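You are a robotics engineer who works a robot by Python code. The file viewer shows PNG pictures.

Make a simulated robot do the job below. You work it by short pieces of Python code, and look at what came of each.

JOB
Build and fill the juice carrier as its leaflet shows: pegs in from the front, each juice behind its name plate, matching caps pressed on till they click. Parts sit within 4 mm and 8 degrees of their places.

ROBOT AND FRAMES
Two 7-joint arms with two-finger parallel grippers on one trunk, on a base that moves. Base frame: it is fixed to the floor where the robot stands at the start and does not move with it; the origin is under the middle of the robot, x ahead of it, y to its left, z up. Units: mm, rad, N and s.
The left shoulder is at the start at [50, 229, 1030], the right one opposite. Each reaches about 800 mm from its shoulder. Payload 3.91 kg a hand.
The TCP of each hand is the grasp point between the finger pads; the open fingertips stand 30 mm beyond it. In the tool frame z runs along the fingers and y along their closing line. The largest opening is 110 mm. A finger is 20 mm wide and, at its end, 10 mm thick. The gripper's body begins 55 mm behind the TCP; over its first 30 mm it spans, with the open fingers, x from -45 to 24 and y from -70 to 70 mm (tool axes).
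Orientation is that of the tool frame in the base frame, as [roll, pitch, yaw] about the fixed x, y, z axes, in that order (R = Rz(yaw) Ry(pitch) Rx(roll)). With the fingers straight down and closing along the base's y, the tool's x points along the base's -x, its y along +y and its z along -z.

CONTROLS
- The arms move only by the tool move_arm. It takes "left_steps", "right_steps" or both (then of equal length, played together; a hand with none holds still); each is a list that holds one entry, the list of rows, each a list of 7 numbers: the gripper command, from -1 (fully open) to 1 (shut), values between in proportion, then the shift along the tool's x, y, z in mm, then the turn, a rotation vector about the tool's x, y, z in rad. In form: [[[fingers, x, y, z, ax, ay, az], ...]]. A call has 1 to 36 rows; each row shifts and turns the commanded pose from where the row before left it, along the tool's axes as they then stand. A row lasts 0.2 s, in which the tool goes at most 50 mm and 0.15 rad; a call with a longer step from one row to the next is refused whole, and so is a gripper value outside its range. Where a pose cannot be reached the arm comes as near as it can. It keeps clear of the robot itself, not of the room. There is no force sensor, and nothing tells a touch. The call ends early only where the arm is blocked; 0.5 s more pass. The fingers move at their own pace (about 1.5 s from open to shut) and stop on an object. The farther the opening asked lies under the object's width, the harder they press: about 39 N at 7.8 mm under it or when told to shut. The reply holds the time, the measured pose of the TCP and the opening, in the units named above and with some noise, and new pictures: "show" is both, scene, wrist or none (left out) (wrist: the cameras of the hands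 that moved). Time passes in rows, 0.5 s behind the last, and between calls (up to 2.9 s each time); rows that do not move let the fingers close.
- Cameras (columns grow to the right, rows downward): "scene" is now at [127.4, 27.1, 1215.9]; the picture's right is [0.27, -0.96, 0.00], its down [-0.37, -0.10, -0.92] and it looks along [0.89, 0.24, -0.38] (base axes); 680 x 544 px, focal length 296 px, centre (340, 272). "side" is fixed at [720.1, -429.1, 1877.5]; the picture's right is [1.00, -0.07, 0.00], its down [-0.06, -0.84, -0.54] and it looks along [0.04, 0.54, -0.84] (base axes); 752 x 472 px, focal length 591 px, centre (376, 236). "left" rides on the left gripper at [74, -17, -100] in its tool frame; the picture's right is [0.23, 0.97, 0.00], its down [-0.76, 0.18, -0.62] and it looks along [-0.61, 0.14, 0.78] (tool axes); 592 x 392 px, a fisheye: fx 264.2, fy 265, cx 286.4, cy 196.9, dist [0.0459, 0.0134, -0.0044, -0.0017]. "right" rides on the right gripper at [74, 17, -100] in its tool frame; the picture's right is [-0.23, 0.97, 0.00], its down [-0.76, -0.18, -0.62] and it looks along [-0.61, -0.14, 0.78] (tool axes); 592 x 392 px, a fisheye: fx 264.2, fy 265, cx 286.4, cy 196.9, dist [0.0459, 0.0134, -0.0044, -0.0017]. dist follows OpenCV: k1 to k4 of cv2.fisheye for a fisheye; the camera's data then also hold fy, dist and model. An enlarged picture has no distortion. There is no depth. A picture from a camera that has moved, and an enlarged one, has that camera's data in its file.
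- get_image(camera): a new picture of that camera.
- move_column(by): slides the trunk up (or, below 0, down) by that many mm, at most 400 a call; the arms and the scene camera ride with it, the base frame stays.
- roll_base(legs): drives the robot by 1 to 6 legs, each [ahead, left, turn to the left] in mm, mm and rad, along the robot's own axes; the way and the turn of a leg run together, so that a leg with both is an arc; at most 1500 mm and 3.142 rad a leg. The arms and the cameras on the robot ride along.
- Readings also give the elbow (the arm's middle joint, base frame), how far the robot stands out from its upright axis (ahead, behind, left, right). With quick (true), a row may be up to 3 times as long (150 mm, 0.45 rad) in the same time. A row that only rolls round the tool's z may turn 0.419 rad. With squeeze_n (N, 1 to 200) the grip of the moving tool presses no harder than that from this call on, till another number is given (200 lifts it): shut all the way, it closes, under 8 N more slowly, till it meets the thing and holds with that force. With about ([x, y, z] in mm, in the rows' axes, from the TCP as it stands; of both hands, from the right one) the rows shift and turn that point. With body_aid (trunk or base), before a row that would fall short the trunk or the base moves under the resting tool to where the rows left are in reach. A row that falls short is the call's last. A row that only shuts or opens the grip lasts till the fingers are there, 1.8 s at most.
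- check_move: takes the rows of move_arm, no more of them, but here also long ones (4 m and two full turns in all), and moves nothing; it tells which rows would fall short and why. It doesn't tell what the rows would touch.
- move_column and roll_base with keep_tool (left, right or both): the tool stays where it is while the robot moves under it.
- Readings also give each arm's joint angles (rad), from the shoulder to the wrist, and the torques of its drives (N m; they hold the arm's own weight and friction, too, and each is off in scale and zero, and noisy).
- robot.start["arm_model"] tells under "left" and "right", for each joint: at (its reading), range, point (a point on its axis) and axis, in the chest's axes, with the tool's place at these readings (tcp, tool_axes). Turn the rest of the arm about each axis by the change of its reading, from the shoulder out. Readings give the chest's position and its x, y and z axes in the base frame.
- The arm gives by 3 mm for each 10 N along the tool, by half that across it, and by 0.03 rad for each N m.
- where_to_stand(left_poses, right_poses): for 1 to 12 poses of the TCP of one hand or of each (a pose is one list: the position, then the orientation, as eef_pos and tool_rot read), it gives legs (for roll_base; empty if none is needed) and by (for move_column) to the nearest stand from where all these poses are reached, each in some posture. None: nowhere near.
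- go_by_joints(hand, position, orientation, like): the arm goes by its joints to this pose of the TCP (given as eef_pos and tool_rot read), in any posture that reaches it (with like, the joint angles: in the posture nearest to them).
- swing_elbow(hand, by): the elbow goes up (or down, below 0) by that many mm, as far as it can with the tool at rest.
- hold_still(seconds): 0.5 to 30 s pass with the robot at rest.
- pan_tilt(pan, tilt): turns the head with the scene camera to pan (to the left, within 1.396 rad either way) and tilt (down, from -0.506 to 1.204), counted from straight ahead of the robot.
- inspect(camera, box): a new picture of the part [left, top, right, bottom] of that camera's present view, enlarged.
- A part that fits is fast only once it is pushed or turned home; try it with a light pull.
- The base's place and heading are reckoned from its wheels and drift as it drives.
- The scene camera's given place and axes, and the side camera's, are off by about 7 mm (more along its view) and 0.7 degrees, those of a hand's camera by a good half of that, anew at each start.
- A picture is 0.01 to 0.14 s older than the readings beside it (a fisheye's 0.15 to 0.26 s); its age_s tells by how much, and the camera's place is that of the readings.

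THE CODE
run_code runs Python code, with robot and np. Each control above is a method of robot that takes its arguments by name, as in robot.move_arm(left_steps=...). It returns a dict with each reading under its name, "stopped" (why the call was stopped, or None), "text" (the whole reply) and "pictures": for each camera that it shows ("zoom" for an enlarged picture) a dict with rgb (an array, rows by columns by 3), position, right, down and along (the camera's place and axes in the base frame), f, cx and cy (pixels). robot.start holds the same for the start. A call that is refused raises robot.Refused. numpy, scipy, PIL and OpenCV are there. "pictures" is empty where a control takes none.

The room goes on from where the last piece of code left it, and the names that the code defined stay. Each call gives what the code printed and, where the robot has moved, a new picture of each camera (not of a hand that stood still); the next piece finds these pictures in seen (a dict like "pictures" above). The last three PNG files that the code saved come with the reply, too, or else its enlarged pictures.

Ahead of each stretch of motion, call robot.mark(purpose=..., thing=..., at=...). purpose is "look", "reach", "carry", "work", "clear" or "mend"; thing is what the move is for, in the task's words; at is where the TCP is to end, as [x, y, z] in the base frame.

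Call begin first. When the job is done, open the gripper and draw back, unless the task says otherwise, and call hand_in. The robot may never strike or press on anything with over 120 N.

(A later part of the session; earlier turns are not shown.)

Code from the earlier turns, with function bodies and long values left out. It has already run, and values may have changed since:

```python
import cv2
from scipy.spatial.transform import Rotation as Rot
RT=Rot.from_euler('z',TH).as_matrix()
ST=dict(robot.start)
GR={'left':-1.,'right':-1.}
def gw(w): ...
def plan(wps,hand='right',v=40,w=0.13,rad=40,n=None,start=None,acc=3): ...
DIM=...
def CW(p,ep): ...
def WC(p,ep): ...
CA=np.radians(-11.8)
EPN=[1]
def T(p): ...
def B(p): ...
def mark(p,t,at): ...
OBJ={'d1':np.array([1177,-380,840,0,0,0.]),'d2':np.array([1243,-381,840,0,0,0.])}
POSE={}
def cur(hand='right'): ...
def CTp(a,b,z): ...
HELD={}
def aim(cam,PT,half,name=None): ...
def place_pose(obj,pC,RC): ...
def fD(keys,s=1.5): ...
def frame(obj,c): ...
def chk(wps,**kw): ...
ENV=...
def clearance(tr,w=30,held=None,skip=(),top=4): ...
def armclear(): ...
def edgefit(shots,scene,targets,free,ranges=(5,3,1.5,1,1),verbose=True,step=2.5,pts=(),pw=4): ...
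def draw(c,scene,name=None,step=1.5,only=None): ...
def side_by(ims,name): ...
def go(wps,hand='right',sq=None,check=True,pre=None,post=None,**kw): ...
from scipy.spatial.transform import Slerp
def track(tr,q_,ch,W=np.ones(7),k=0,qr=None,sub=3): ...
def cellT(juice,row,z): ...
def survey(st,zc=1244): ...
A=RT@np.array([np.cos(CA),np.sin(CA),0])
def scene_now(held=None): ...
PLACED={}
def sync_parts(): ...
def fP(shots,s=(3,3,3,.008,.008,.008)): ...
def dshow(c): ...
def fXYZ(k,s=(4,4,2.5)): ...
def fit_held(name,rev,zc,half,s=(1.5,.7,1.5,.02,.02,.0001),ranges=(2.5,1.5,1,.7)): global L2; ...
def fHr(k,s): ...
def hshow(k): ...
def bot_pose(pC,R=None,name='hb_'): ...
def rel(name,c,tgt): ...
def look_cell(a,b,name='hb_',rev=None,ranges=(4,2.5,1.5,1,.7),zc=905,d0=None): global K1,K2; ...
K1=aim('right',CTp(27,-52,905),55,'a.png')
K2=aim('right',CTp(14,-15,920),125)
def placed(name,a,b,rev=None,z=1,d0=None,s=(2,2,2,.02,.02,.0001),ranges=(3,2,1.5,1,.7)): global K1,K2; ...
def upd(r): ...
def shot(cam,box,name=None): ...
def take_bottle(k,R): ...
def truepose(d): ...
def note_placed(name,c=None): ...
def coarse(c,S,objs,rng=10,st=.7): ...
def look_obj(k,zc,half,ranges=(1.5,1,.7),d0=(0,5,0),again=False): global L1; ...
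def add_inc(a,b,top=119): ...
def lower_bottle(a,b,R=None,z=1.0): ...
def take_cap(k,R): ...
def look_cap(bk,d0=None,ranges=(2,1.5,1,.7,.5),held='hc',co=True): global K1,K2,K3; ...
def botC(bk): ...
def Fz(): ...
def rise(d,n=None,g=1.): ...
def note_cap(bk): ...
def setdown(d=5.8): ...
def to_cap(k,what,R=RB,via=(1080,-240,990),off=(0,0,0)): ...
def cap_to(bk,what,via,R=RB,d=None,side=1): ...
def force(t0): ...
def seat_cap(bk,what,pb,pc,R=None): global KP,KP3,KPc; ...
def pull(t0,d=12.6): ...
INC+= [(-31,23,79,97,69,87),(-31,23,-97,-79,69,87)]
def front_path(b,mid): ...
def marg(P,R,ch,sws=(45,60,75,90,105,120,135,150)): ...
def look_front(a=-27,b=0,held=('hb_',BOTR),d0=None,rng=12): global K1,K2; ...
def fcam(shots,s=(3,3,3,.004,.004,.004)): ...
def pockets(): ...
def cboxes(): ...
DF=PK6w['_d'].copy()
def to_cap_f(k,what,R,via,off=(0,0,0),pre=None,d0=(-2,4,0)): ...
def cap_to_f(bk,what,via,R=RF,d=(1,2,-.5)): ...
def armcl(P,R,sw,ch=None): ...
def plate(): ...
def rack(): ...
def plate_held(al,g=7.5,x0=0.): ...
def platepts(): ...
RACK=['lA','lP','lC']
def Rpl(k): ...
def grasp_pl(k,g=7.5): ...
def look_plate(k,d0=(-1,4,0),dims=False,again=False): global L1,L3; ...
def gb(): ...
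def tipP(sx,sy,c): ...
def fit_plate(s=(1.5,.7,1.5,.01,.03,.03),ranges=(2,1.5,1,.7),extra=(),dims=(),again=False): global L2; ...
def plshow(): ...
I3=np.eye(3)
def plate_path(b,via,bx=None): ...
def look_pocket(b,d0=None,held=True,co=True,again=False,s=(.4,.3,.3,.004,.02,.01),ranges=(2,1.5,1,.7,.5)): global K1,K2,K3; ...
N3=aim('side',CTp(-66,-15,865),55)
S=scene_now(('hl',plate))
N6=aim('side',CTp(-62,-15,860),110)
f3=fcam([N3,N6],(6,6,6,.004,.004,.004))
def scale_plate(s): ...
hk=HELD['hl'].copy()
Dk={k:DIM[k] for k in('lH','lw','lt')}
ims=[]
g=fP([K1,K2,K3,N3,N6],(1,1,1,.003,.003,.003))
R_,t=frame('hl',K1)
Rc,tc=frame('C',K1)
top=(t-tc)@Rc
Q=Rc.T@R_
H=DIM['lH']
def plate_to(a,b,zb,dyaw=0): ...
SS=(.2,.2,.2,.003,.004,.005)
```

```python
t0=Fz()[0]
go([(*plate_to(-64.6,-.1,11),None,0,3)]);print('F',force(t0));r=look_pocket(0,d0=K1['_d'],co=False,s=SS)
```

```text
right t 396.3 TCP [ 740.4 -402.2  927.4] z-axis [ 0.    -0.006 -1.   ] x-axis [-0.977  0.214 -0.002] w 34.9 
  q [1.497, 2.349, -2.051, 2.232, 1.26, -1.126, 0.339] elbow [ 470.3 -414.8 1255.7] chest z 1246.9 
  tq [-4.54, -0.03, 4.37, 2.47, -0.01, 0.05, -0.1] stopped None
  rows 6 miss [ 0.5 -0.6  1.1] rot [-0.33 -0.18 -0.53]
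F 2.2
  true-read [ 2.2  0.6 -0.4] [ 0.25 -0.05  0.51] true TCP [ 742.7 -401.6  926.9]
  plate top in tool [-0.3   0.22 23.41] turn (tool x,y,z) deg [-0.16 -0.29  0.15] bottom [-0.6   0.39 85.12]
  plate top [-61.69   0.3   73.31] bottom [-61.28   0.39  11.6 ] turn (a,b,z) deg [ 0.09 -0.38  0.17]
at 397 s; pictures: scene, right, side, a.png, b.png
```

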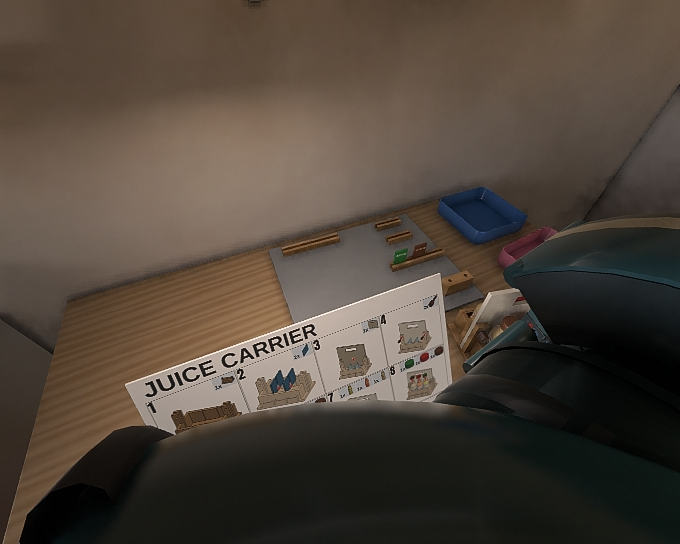

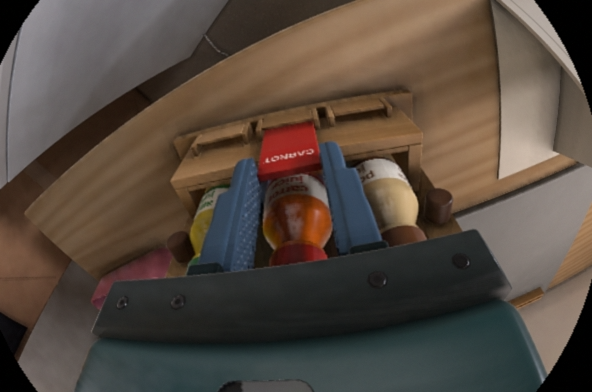

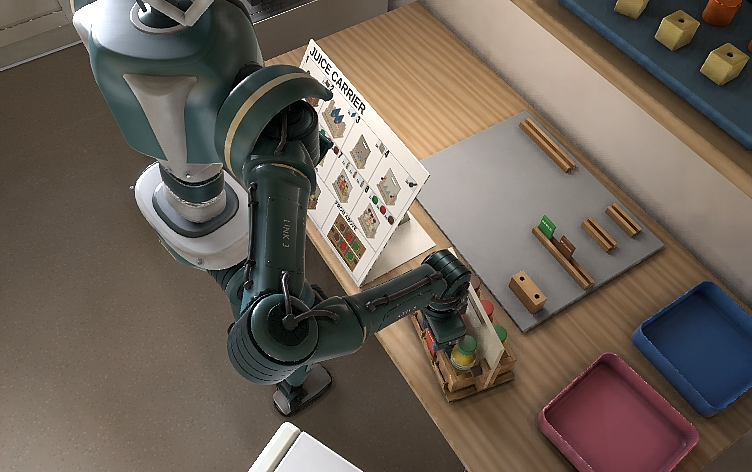

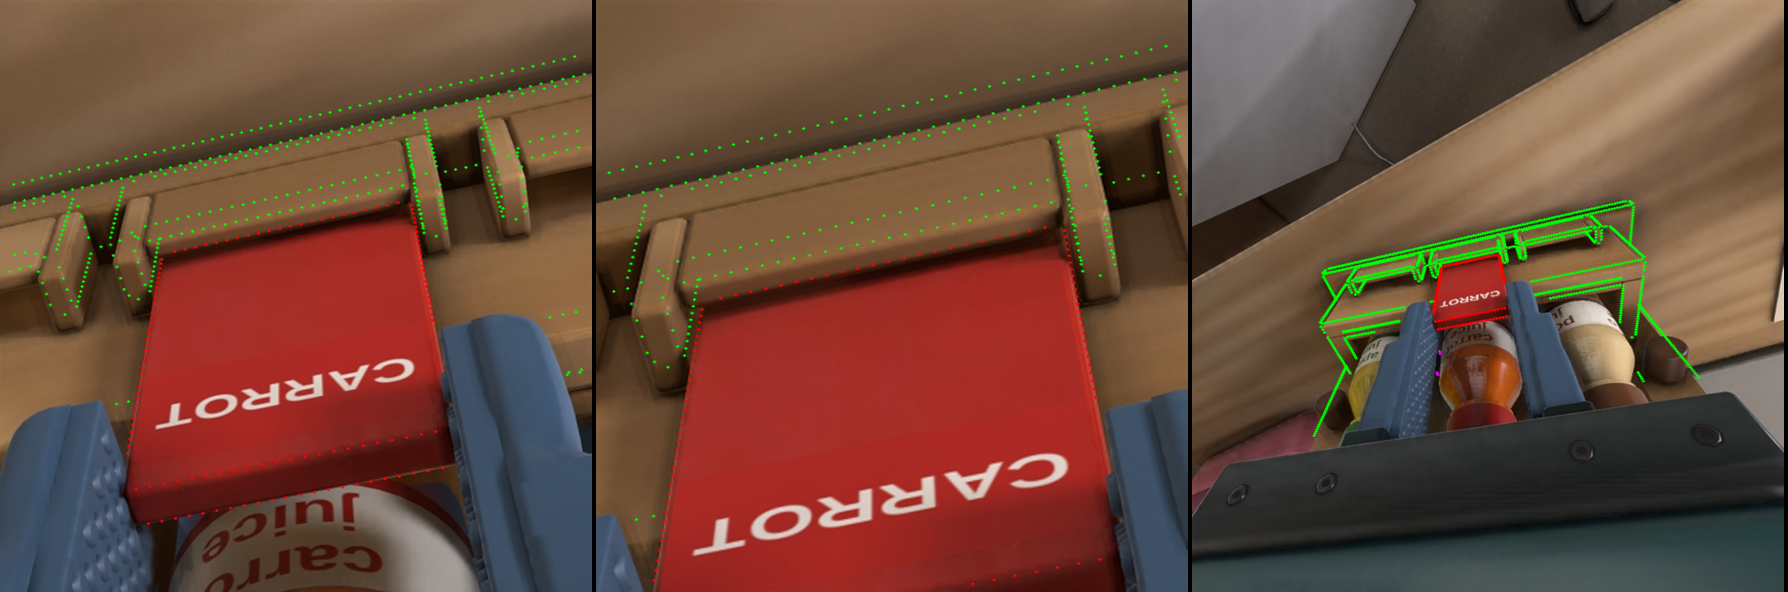

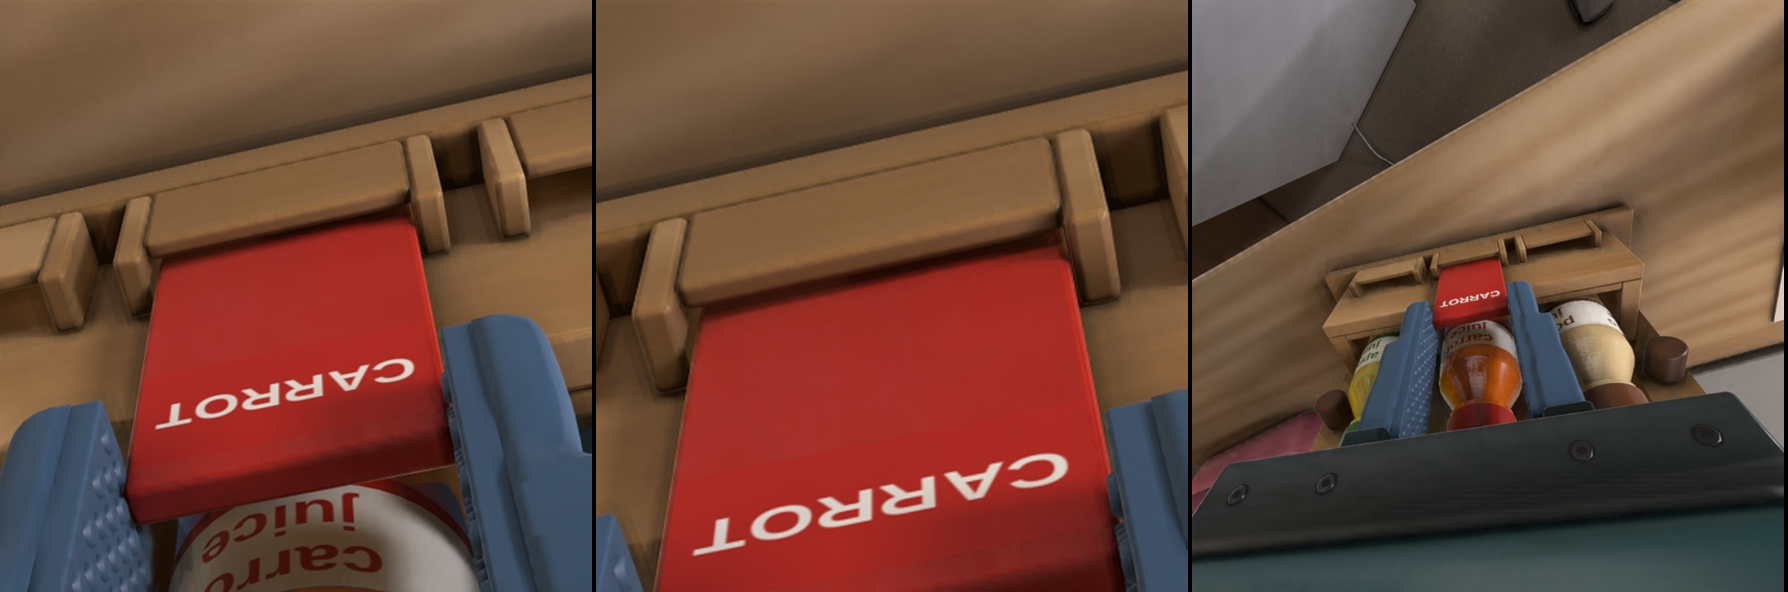

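```python
HELD['hl']=np.r_[-.21,.23,23.46,(Rot.from_rotvec(np.radians([-.2,-.11,.1]))*Rot.from_rotvec(plate_held(0)[3:])).as_rotvec()]
r=look_pocket(0,d0=DF,co=True,again=True,s=(.1,.1,.1,.003,.002,.005))
```

```text
true-read [-0.5  1.3 -0.3] [ 0.15 -0.03  0.49] true TCP [ 739.9 -400.9  927. ]
  plate top in tool [-0.22  0.23 23.45] turn (tool x,y,z) deg [-0.18 -0.1   0.1 ] bottom [-0.33  0.43 85.16]
  plate top [-64.64   0.35  73.39] bottom [-64.44   0.34  11.69] turn (a,b,z) deg [-0.01 -0.19  0.19]
at 397 s; pictures: a.png, b.png
```

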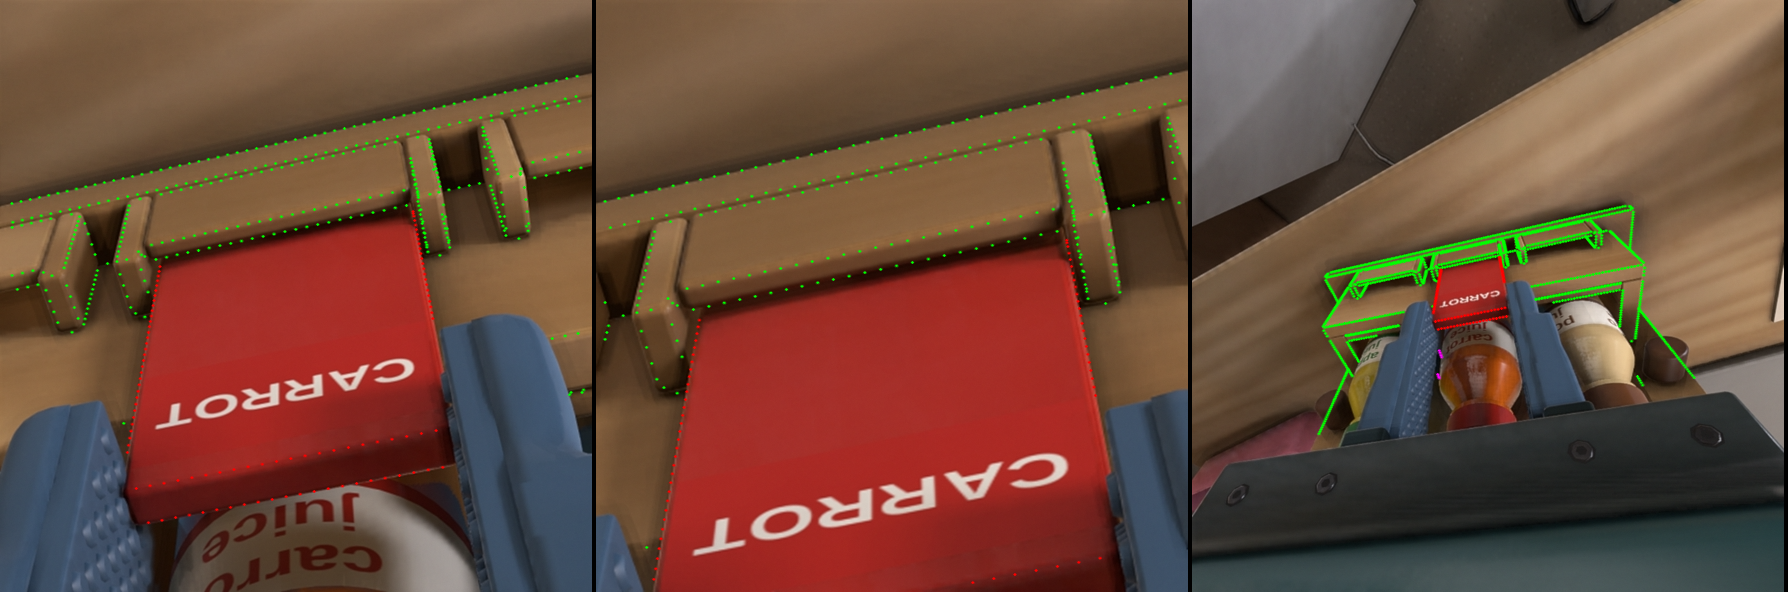

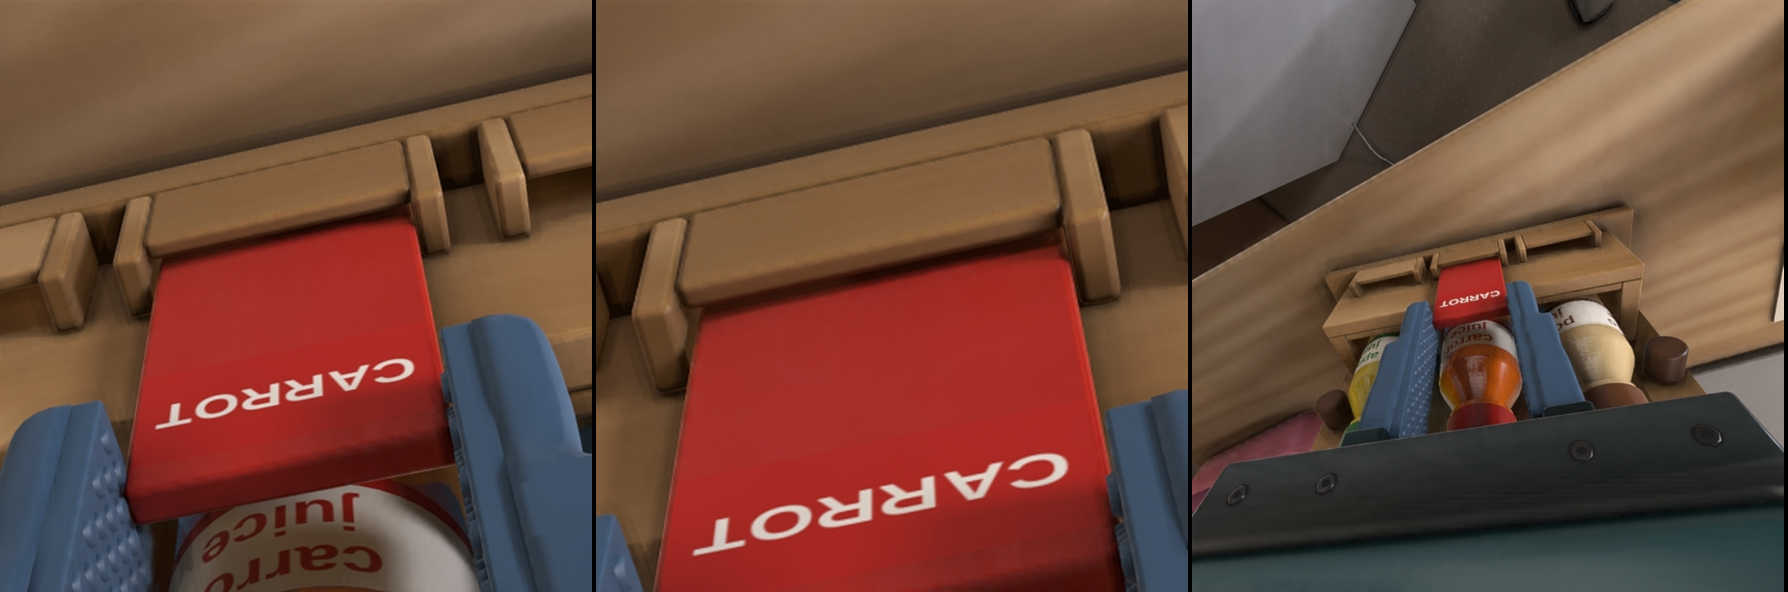

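```python
t0=Fz()[0];mark('work','CARROT name plate',T(plate_to(-65.2,0,0)[0]))
go([(*plate_to(-65.6,0,-1.5),None,0,3)]);print('F',force(t0));r=look_pocket(0,d0=K1['_d'],co=True,s=(.2,.1,.4,.003,.004,.005))
```

```text
right t 398.4 TCP [ 738.2 -401.8  915.3] z-axis [ 0.003 -0.008 -1.   ] x-axis [-0.977  0.214 -0.005] w 34.9 
  q [1.503, 2.334, -2.098, 2.213, 1.232, -1.087, 0.349] elbow [ 476.1 -418.6 1252.1] chest z 1247.1 
  tq [-4.88, -0.15, 2.89, 2.47, 0.21, -0.09, -0.18] stopped None
  rows 7 miss [-0.5 -0.8  1.4] rot [-0.25 -0.15 -0.51]
F 5.8
  true-read [ 0.7  0.7 -0. ] [0.24 0.08 0.53] true TCP [ 739.  -401.2  915.3]
  plate top in tool [-0.18  0.25 23.51] turn (tool x,y,z) deg [-0.2  -0.09  0.06] bottom [-0.29  0.46 85.21]
  plate top [-65.47  -0.11  61.55] bottom [-65.3   -0.03  -0.15] turn (a,b,z) deg [ 0.08 -0.16  0.25]
at 399 s; pictures: scene, right, side, a.png, b.png
```

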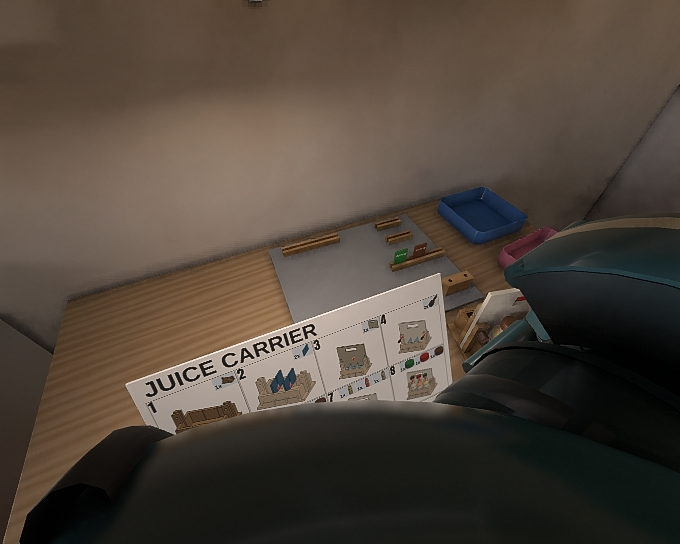

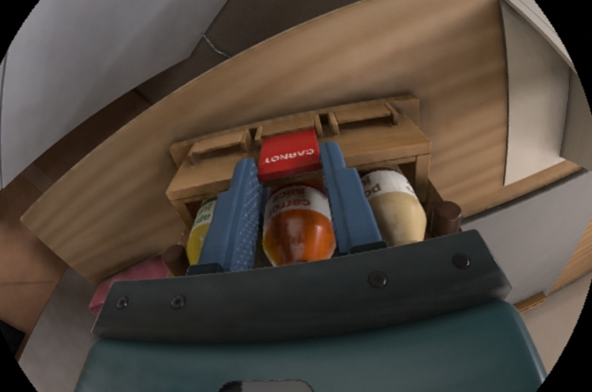

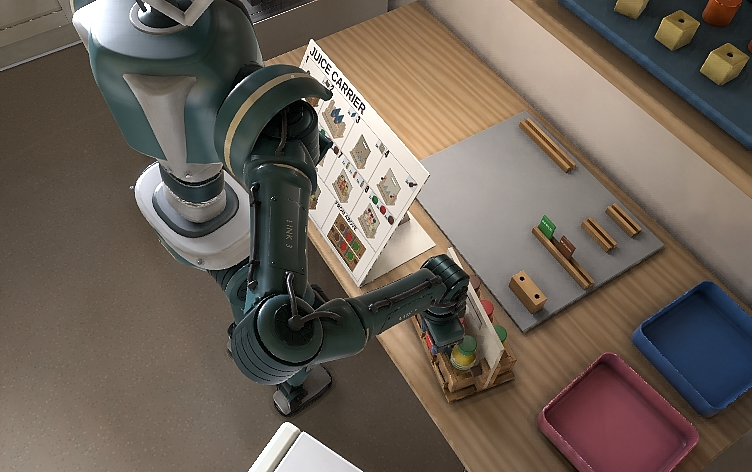

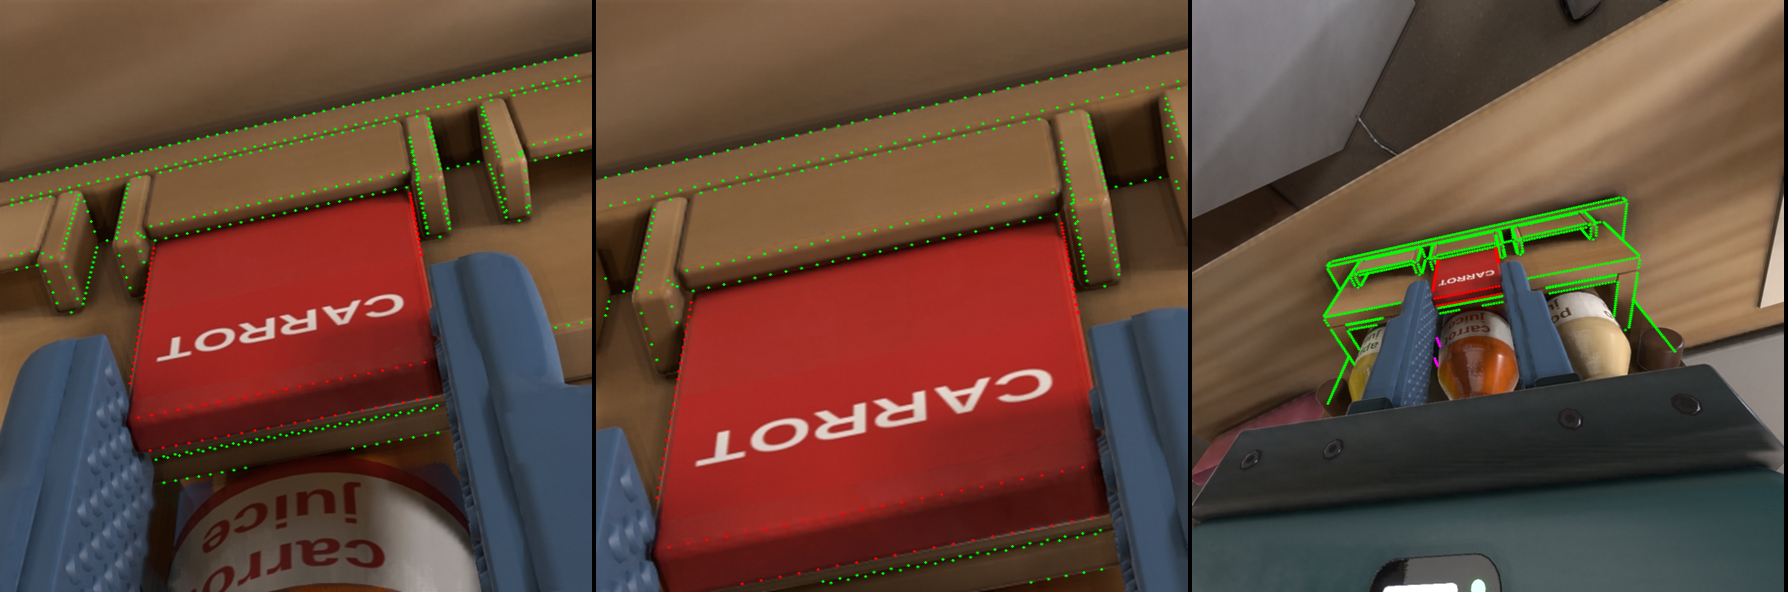

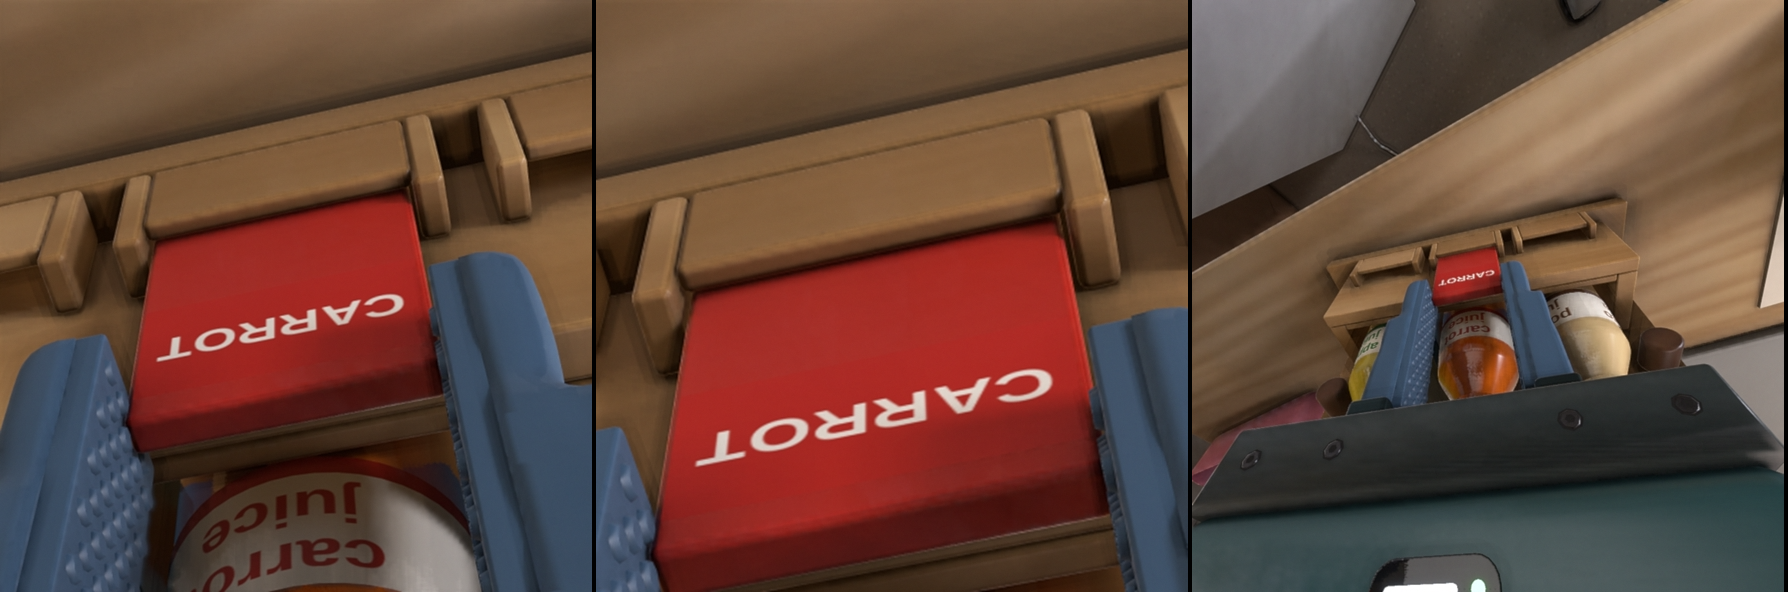

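```python
def note_plate(k,b):
    R_,t=frame('hl',K1);n=k+'i';OBJ[n]=np.r_[T(t),0,0,CA];PLACED[n]=plate;INC.append((-67.7,-62.7,b-18,b+18,0,62))
note_plate('lC',0);Ptrue=POSE['right']
for k in ('lA','lP','lC'): OBJ[k][2]=894.3
keepR=list(RACK);RACK[:]=['lA','lP','lC'];look_plate('lC',d0=(-1,5,1),again=True);RACK[:]=keepR;POSE['right']=Ptrue
print({k:np.round(OBJ[k][:3],1) for k in('lA','lP','lC')})
for k in RACK: ENV[k]=(OBJ[k][0]-3,OBJ[k][0]+3,OBJ[k][1]-18,OBJ[k][1]+18,830,895)
def to_plate_path(k,via):
    P,R0=cur();R=Rpl(k);Pg=grasp_pl(k,8)+[0,0,24]+RT@[1.5,-1,0];Rm=Slerp([0,1],Rot.from_matrix([R0,R]))
    return [(P+[0,0,22]-A,R0,None,5,16),(np.r_[(P-5*A)[:2],1072],Rm(.1).as_matrix(),gw(44),38),(B(via),Rm(.7).as_matrix(),gw(48),70),(Pg+[0,0,45]-RT@[6,0,0],R,None,25,38),(Pg,R,None,0,25)]
GRk=GR['right'];GR['right']=gw(41);wps=to_plate_path('lA',(930,-365,1075));tr=plan(wps);clearance(tr[2:],46,top=6);print(chk(wps));GR['right']=GRk
print([np.round(WC(p,EPN[0])).tolist() for p,_,_ in tr])
for sw in (75,90,105): print(sw,armcl(grasp_pl('lA'),Rpl('lA'),sw))
```

```text
[('right', 'lP', 72, 0.14), ('right', 'lC', 175, 0.05), ('right', 'rk', 231, 0.1), ('right', 'lA', 176, 0.21), ('right', 'lP', 161, 0.15), ('right', 'lC', 175, 0.18), ('right', 'rk', 495, 0.08)]
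  true-read [-2.7  5.1  1.4] [-0.    0.06 -0.07] true TCP [1080.9 -436.2  915.3]
lC in tool [ 0.6  -0.11 21.03] [-0.34 -0.14  0.15]
{'lA': array([1083.6, -320.1,  894.3]), 'lP': array([1082. , -378.5,  894.3]), 'lC': array([1080.3, -436.4,  894.3])}
  clear 16 [(('fing-', 'carrier'), 12, 0), (('fing+', 'carrier'), 13, 0), (('tip-', 'carrier'), 13, 0), (('tip+', 'carrier'), 14, 0), (('tip+', 'lA'), 16, 15), (('tip-', 'lA'), 16, 15)]
every row is in reach
[[-66.0, -0.0, 90.0], [-66.0, -0.0, 101.0], [-67.0, -0.0, 131.0], [-69.0, -0.0, 170.0], [-70.0, -0.0, 209.0], [-51.0, 8.0, 240.0], [-15.0, 23.0, 243.0], [21.0, 38.0, 243.0], [58.0, 53.0, 244.0], [93.0, 68.0, 240.0], [127.0, 84.0, 230.0], [157.0, 99.0, 216.0], [186.0, 115.0, 197.0], [214.0, 130.0, 178.0], [242.0, 145.0, 158.0], [253.0, 150.0, 134.0], [255.0, 151.0, 118.0], [256.0, 151.0, 110.0]]
75 [array([ 792., -387., 1132.]), [('board', 72)], [('board', 63)]]
90 [array([ 801., -397., 1175.]), [('board', 109)], [('board', 105)]]
105 [array([ 815., -396., 1218.]), [('leaflet5', 138)], [('leaflet5', 126)]]
at 399 s; pictures: scene, side, a.png, b.png
```

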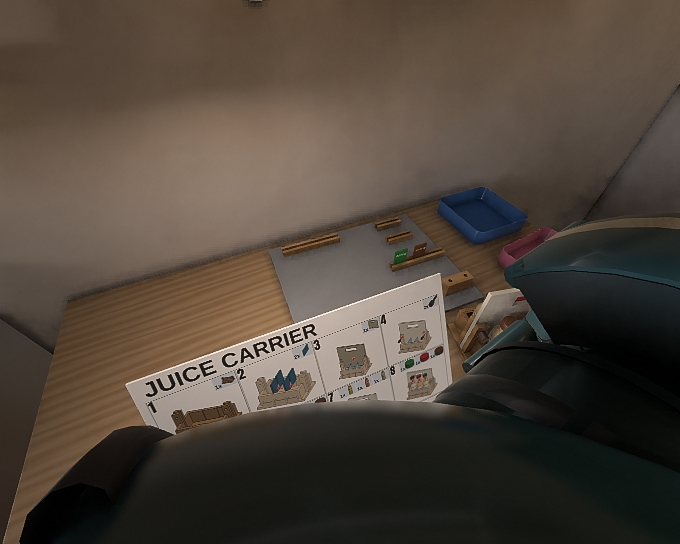

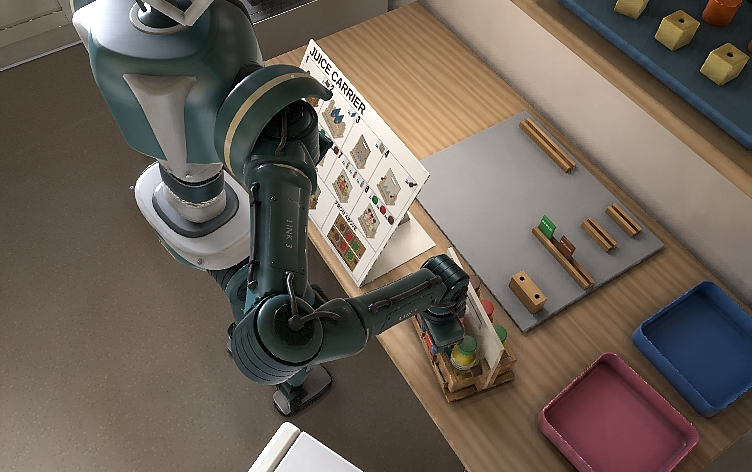

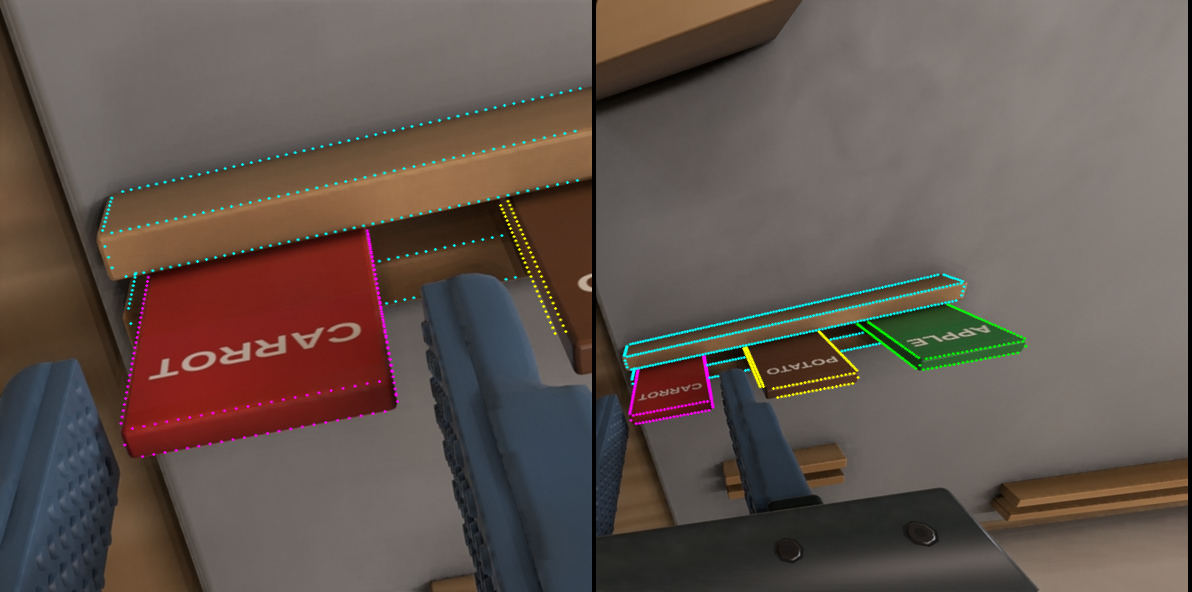

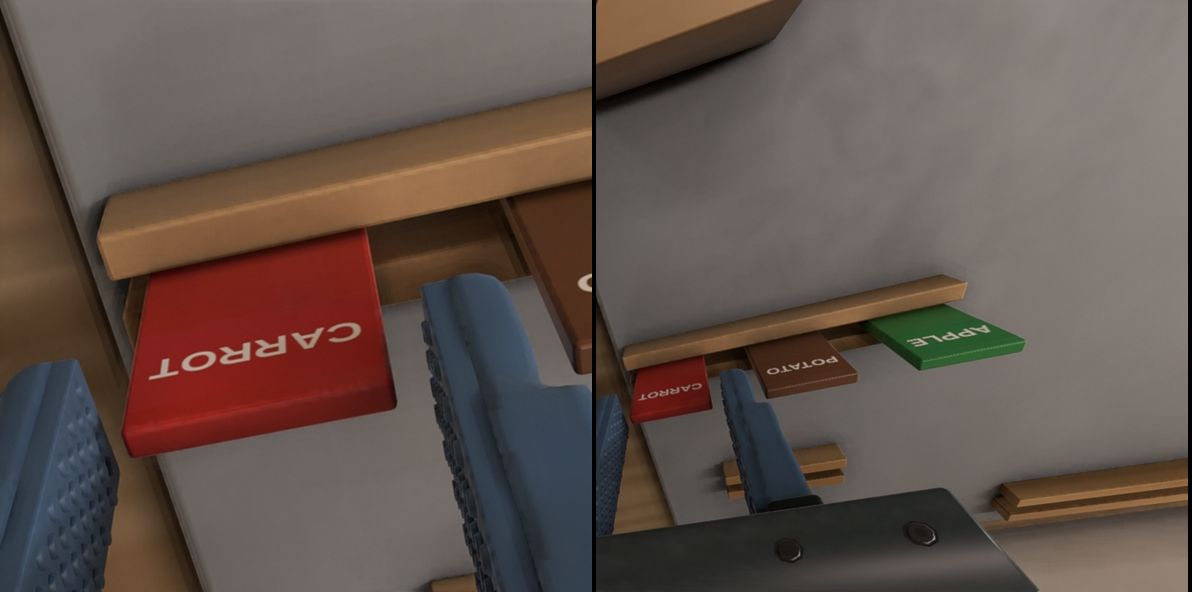

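```python
mark('clear','CARROT name plate',T(cur()[0]));POSE['right']=Ptrue
upd(robot.move_arm(right_steps=[[[gw(41),0,0,0,0,0,0]]]));GR['right']=gw(41);cur();POSE['right']=(Ptrue[0]-[0,0,1.2],Ptrue[1]);print(ST['right_gripper_width'])
wps=to_plate_path('lA',(930,-365,1075));mark('reach','APPLE name plate',T(grasp_pl('lA',8)))
if ST['right_gripper_width']>39 and go(wps):
    armclear();look_plate('lA',d0=(-2,5,1));N7=aim('side',CTp(-50,0,890),130);side_by([N7['rgb']],'c.png')
```

```text
41.2
right t 403.5 TCP [1084.4 -325.5  939.7] z-axis [-0.002 -0.005 -1.   ] x-axis [-0.999  0.041  0.002] w 48.1 
  q [1.243, 1.201, -1.491, 1.351, 1.503, -1.33, 0.377] elbow [ 803. -402. 1204.] chest z 1245.5 
  tq [7.84, 3.14, 5.49, 1.71, -0.04, 0.01, -0.11] stopped None
  rows 18 miss [-0.7 -4.4 -0.6] rot [-0.28  0.14 -0.64]
  forearm [('board', 136), ('leaflet5', 141)]  upper [('leaflet5', 124), ('board', 134)]
   [('right', 'lA', 162, 0.11), ('right', 'lP', 33, 0.09), ('right', 'rk', 268, 0.1), ('right', 'lA', 169, 0.22), ('right', 'lP', 148, 0.16), ('right', 'rk', 663, 0.11)]
  true-read [-2.3  5.   0.8] [ 0.07  0.08 -0.02] true TCP [1082.1 -320.3  940.8]
lA in tool [-1.67  0.21 46.55] [-0.22 -0.52 -0.25]
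at 404 s; pictures: scene, right, side, a.png, b.png, c.png
```

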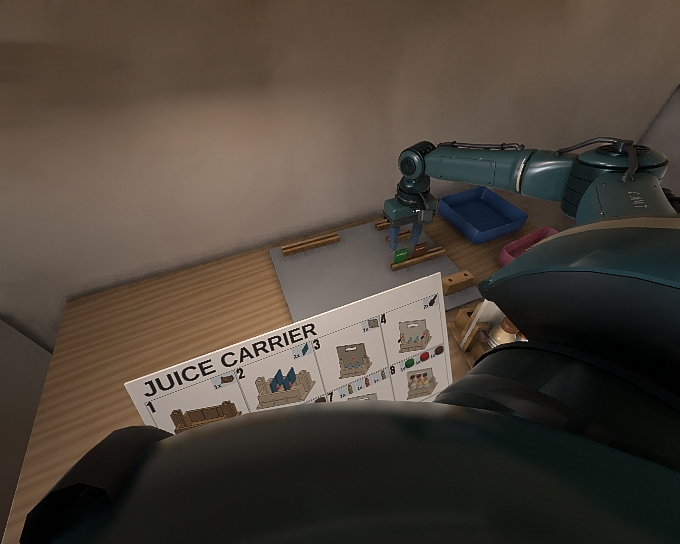

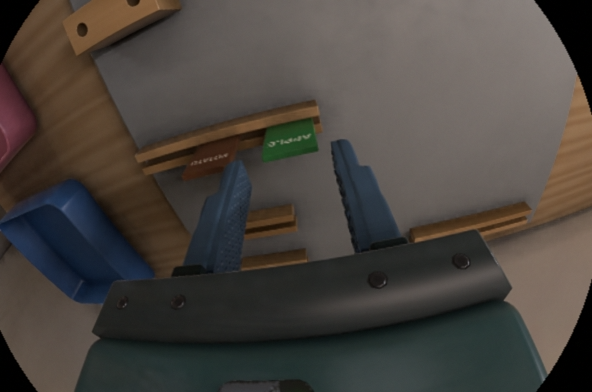

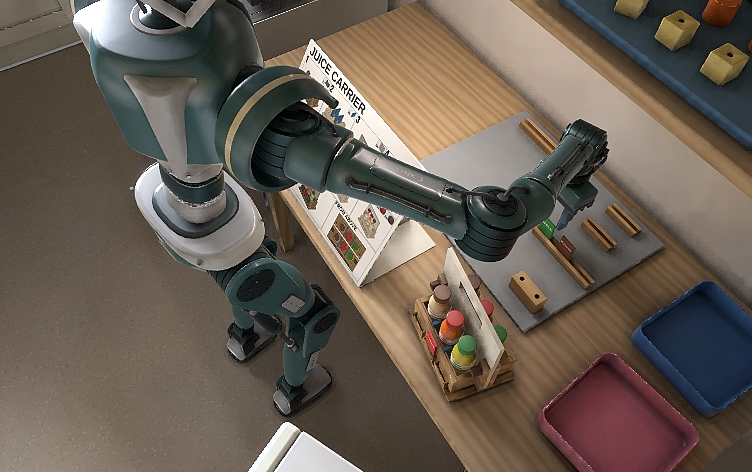

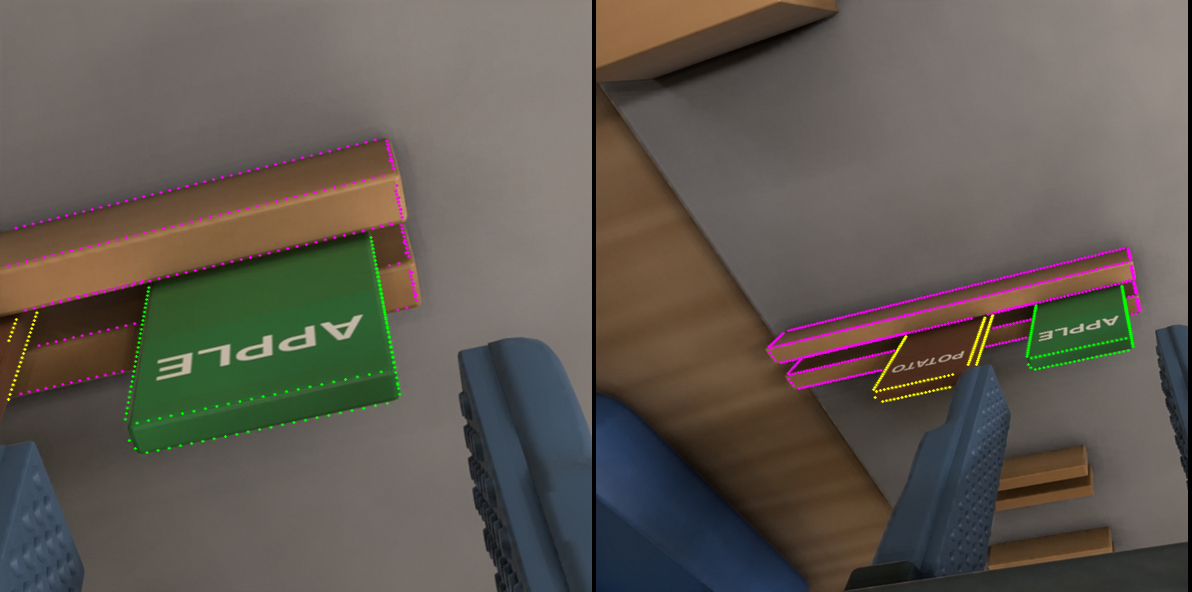

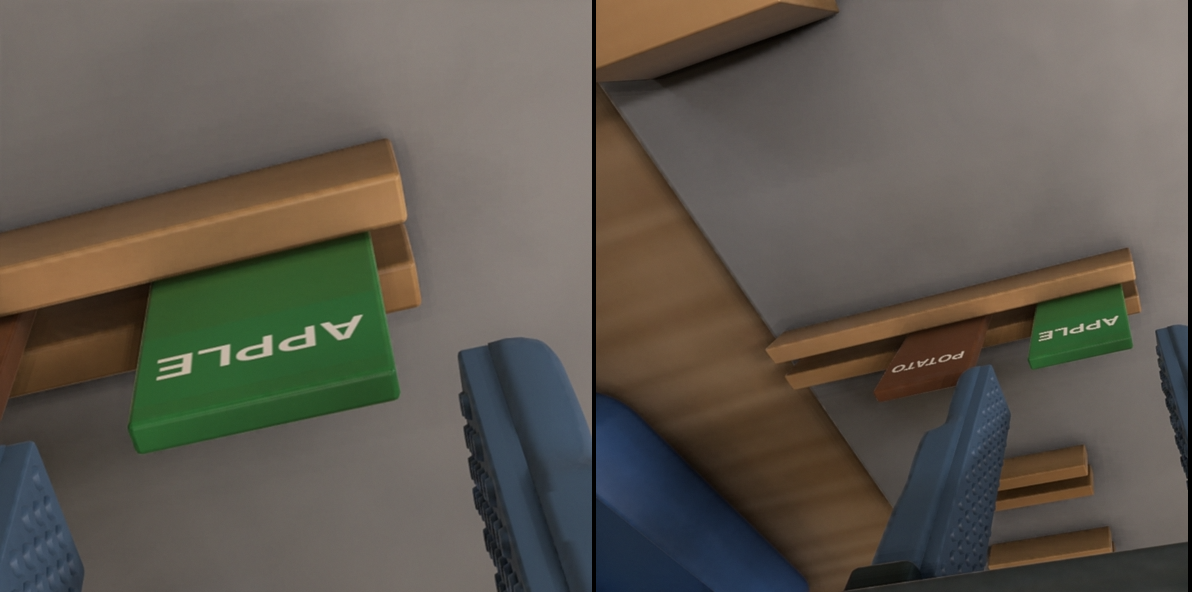

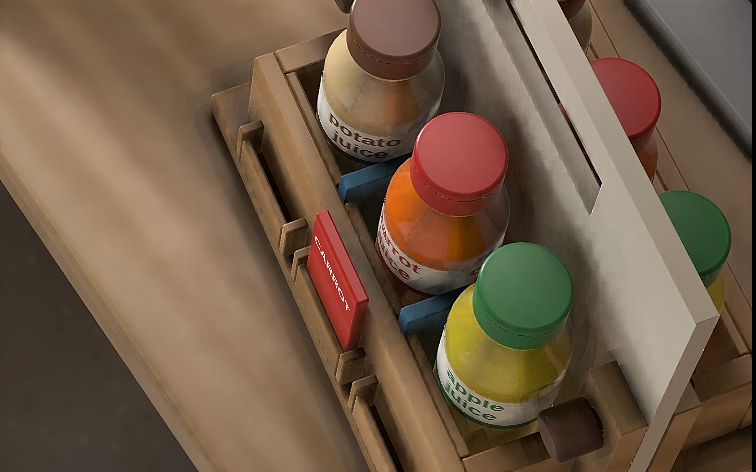

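```python
def take_plate(k):
    R=Rpl(k);Pg=grasp_pl(k,6.8)-RT@[.7,0,0]
    go([(Pg+[0,0,13],R,None,4,12),(Pg,R,gw(44),0,8)],post=1,sq=25)
    HELD['hl']=plate_held(0,7.8);RACK.remove(k);ENV.pop(k)
    fit_plate(s=(1.5,.3,1.,.006,.006,.02),extra=('rk',),ranges=(2,1.5,1,.7));return 34<ST['right_gripper_width']<36
print(take_plate('lA'))
cur();truepose((0,3.5,0));wps=plate_path(-52.5,(1010,-345,1085),bx=-40);tr=plan(wps)
clearance(tr[3:],35,platepts(),top=6);print(chk(wps));print([np.round(WC(p,EPN[0])).tolist() for p,_,_ in tr])
```

```text
right t 406.1 TCP [1086.4 -325.   916.7] z-axis [ 0.001  0.005 -1.   ] x-axis [-1.     0.028 -0.001] w 35.1 
  q [1.194, 1.175, -1.492, 1.307, 1.504, -1.271, 0.349] elbow [ 806.9 -399.  1196.2] chest z 1245.5 
  tq [8.1, 3.33, 5.4, 1.45, 0.03, -0.06, -0.18] stopped None
  rows 6 miss [ 3.5 -4.7 -0.8] rot [ 0.29 -0.04  0.06]
   [('right', 'hl', 98, 0.04)]
  plate top in tool [ 0.02  0.11 22.24] turn (tool x,y,z) deg [-0.09  0.01 -0.12] bottom [ 0.03  0.2  83.94]
True
  clear 19 [(('held', 'carrier'), 7, 18), (('tip+', 'carrier'), 12, 18), (('tip-', 'carrier'), 12, 18), (('fing+', 'carrier'), 16, 18), (('fing-', 'carrier'), 16, 18), (('held', 'lP'), 20, 0)]
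every row is in reach
[[257.0, 151.0, 93.0], [257.0, 151.0, 107.0], [257.0, 151.0, 128.0], [249.0, 146.0, 155.0], [230.0, 136.0, 186.0], [210.0, 124.0, 216.0], [186.0, 107.0, 241.0], [160.0, 85.0, 258.0], [133.0, 60.0, 267.0], [106.0, 35.0, 273.0], [78.0, 9.0, 279.0], [51.0, -17.0, 285.0], [18.0, -32.0, 287.0], [-16.0, -36.0, 286.0], [-50.0, -39.0, 282.0], [-70.0, -42.0, 260.0], [-73.0, -44.0, 232.0], [-73.0, -46.0, 204.0], [-72.0, -48.0, 175.0], [-71.0, -50.0, 147.0], [-71.0, -52.0, 128.0], [-71.0, -53.0, 118.0]]
at 407 s; pictures: scene, right, side, a.png
```

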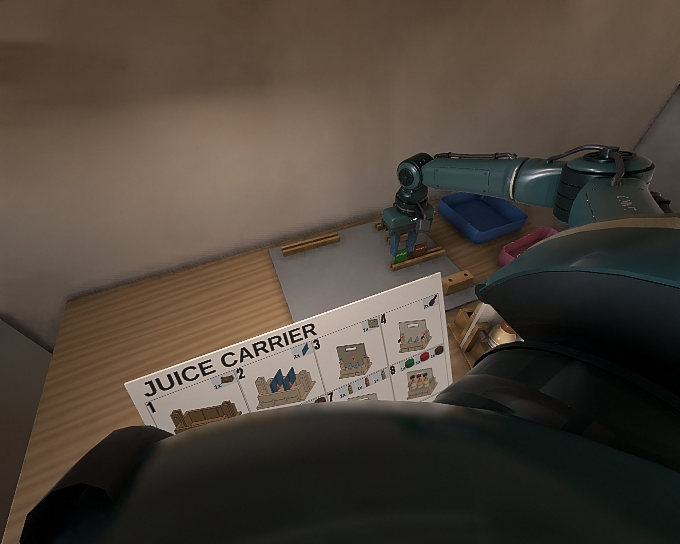

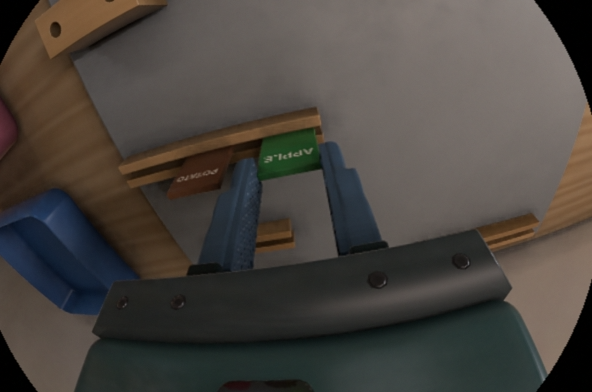

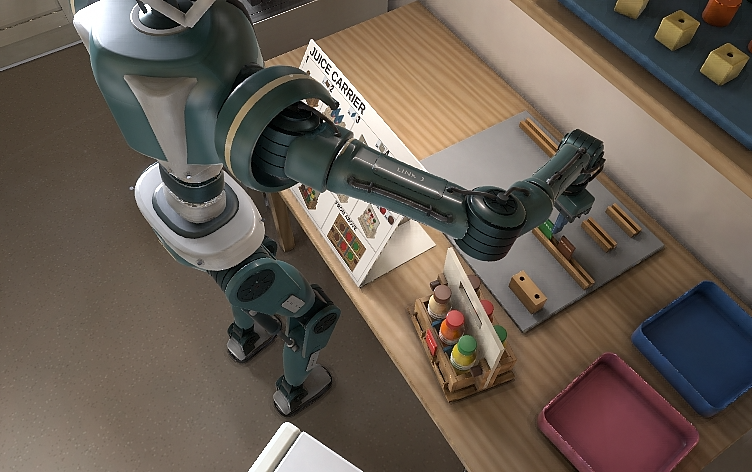

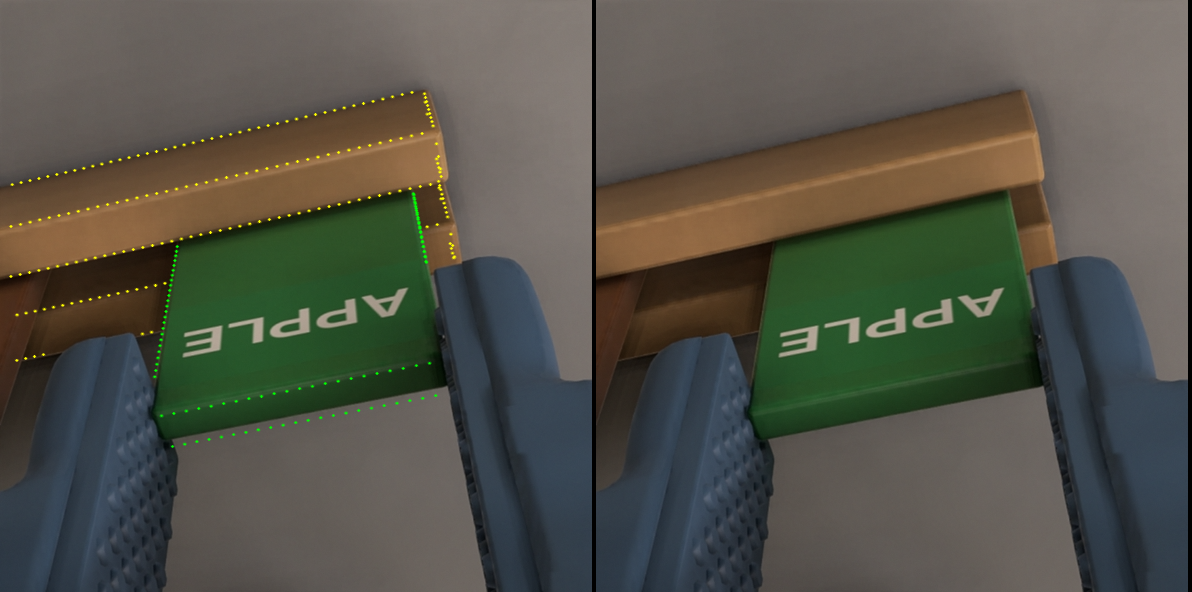

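```python
for x0 in (0.8,1.3):
    HELD['hl']=plate_held(0,7.8,x0);fit_plate(s=(1.5,.3,1.,.006,.006,.02),extra=('rk',),ranges=(1,.7,.5),again=True)
```

```text
[('right', 'hl', 120, 0.11)]
  plate top in tool [ 0.61  0.16 22.73] turn (tool x,y,z) deg [-0.12 -0.04 -0.27] bottom [ 0.57  0.28 84.43]
   [('right', 'hl', 119, 0.11)]
  plate top in tool [ 0.67  0.16 22.64] turn (tool x,y,z) deg [-0.12 -0.04 -0.27] bottom [ 0.62  0.29 84.35]
at 407 s; pictures: a.png
```

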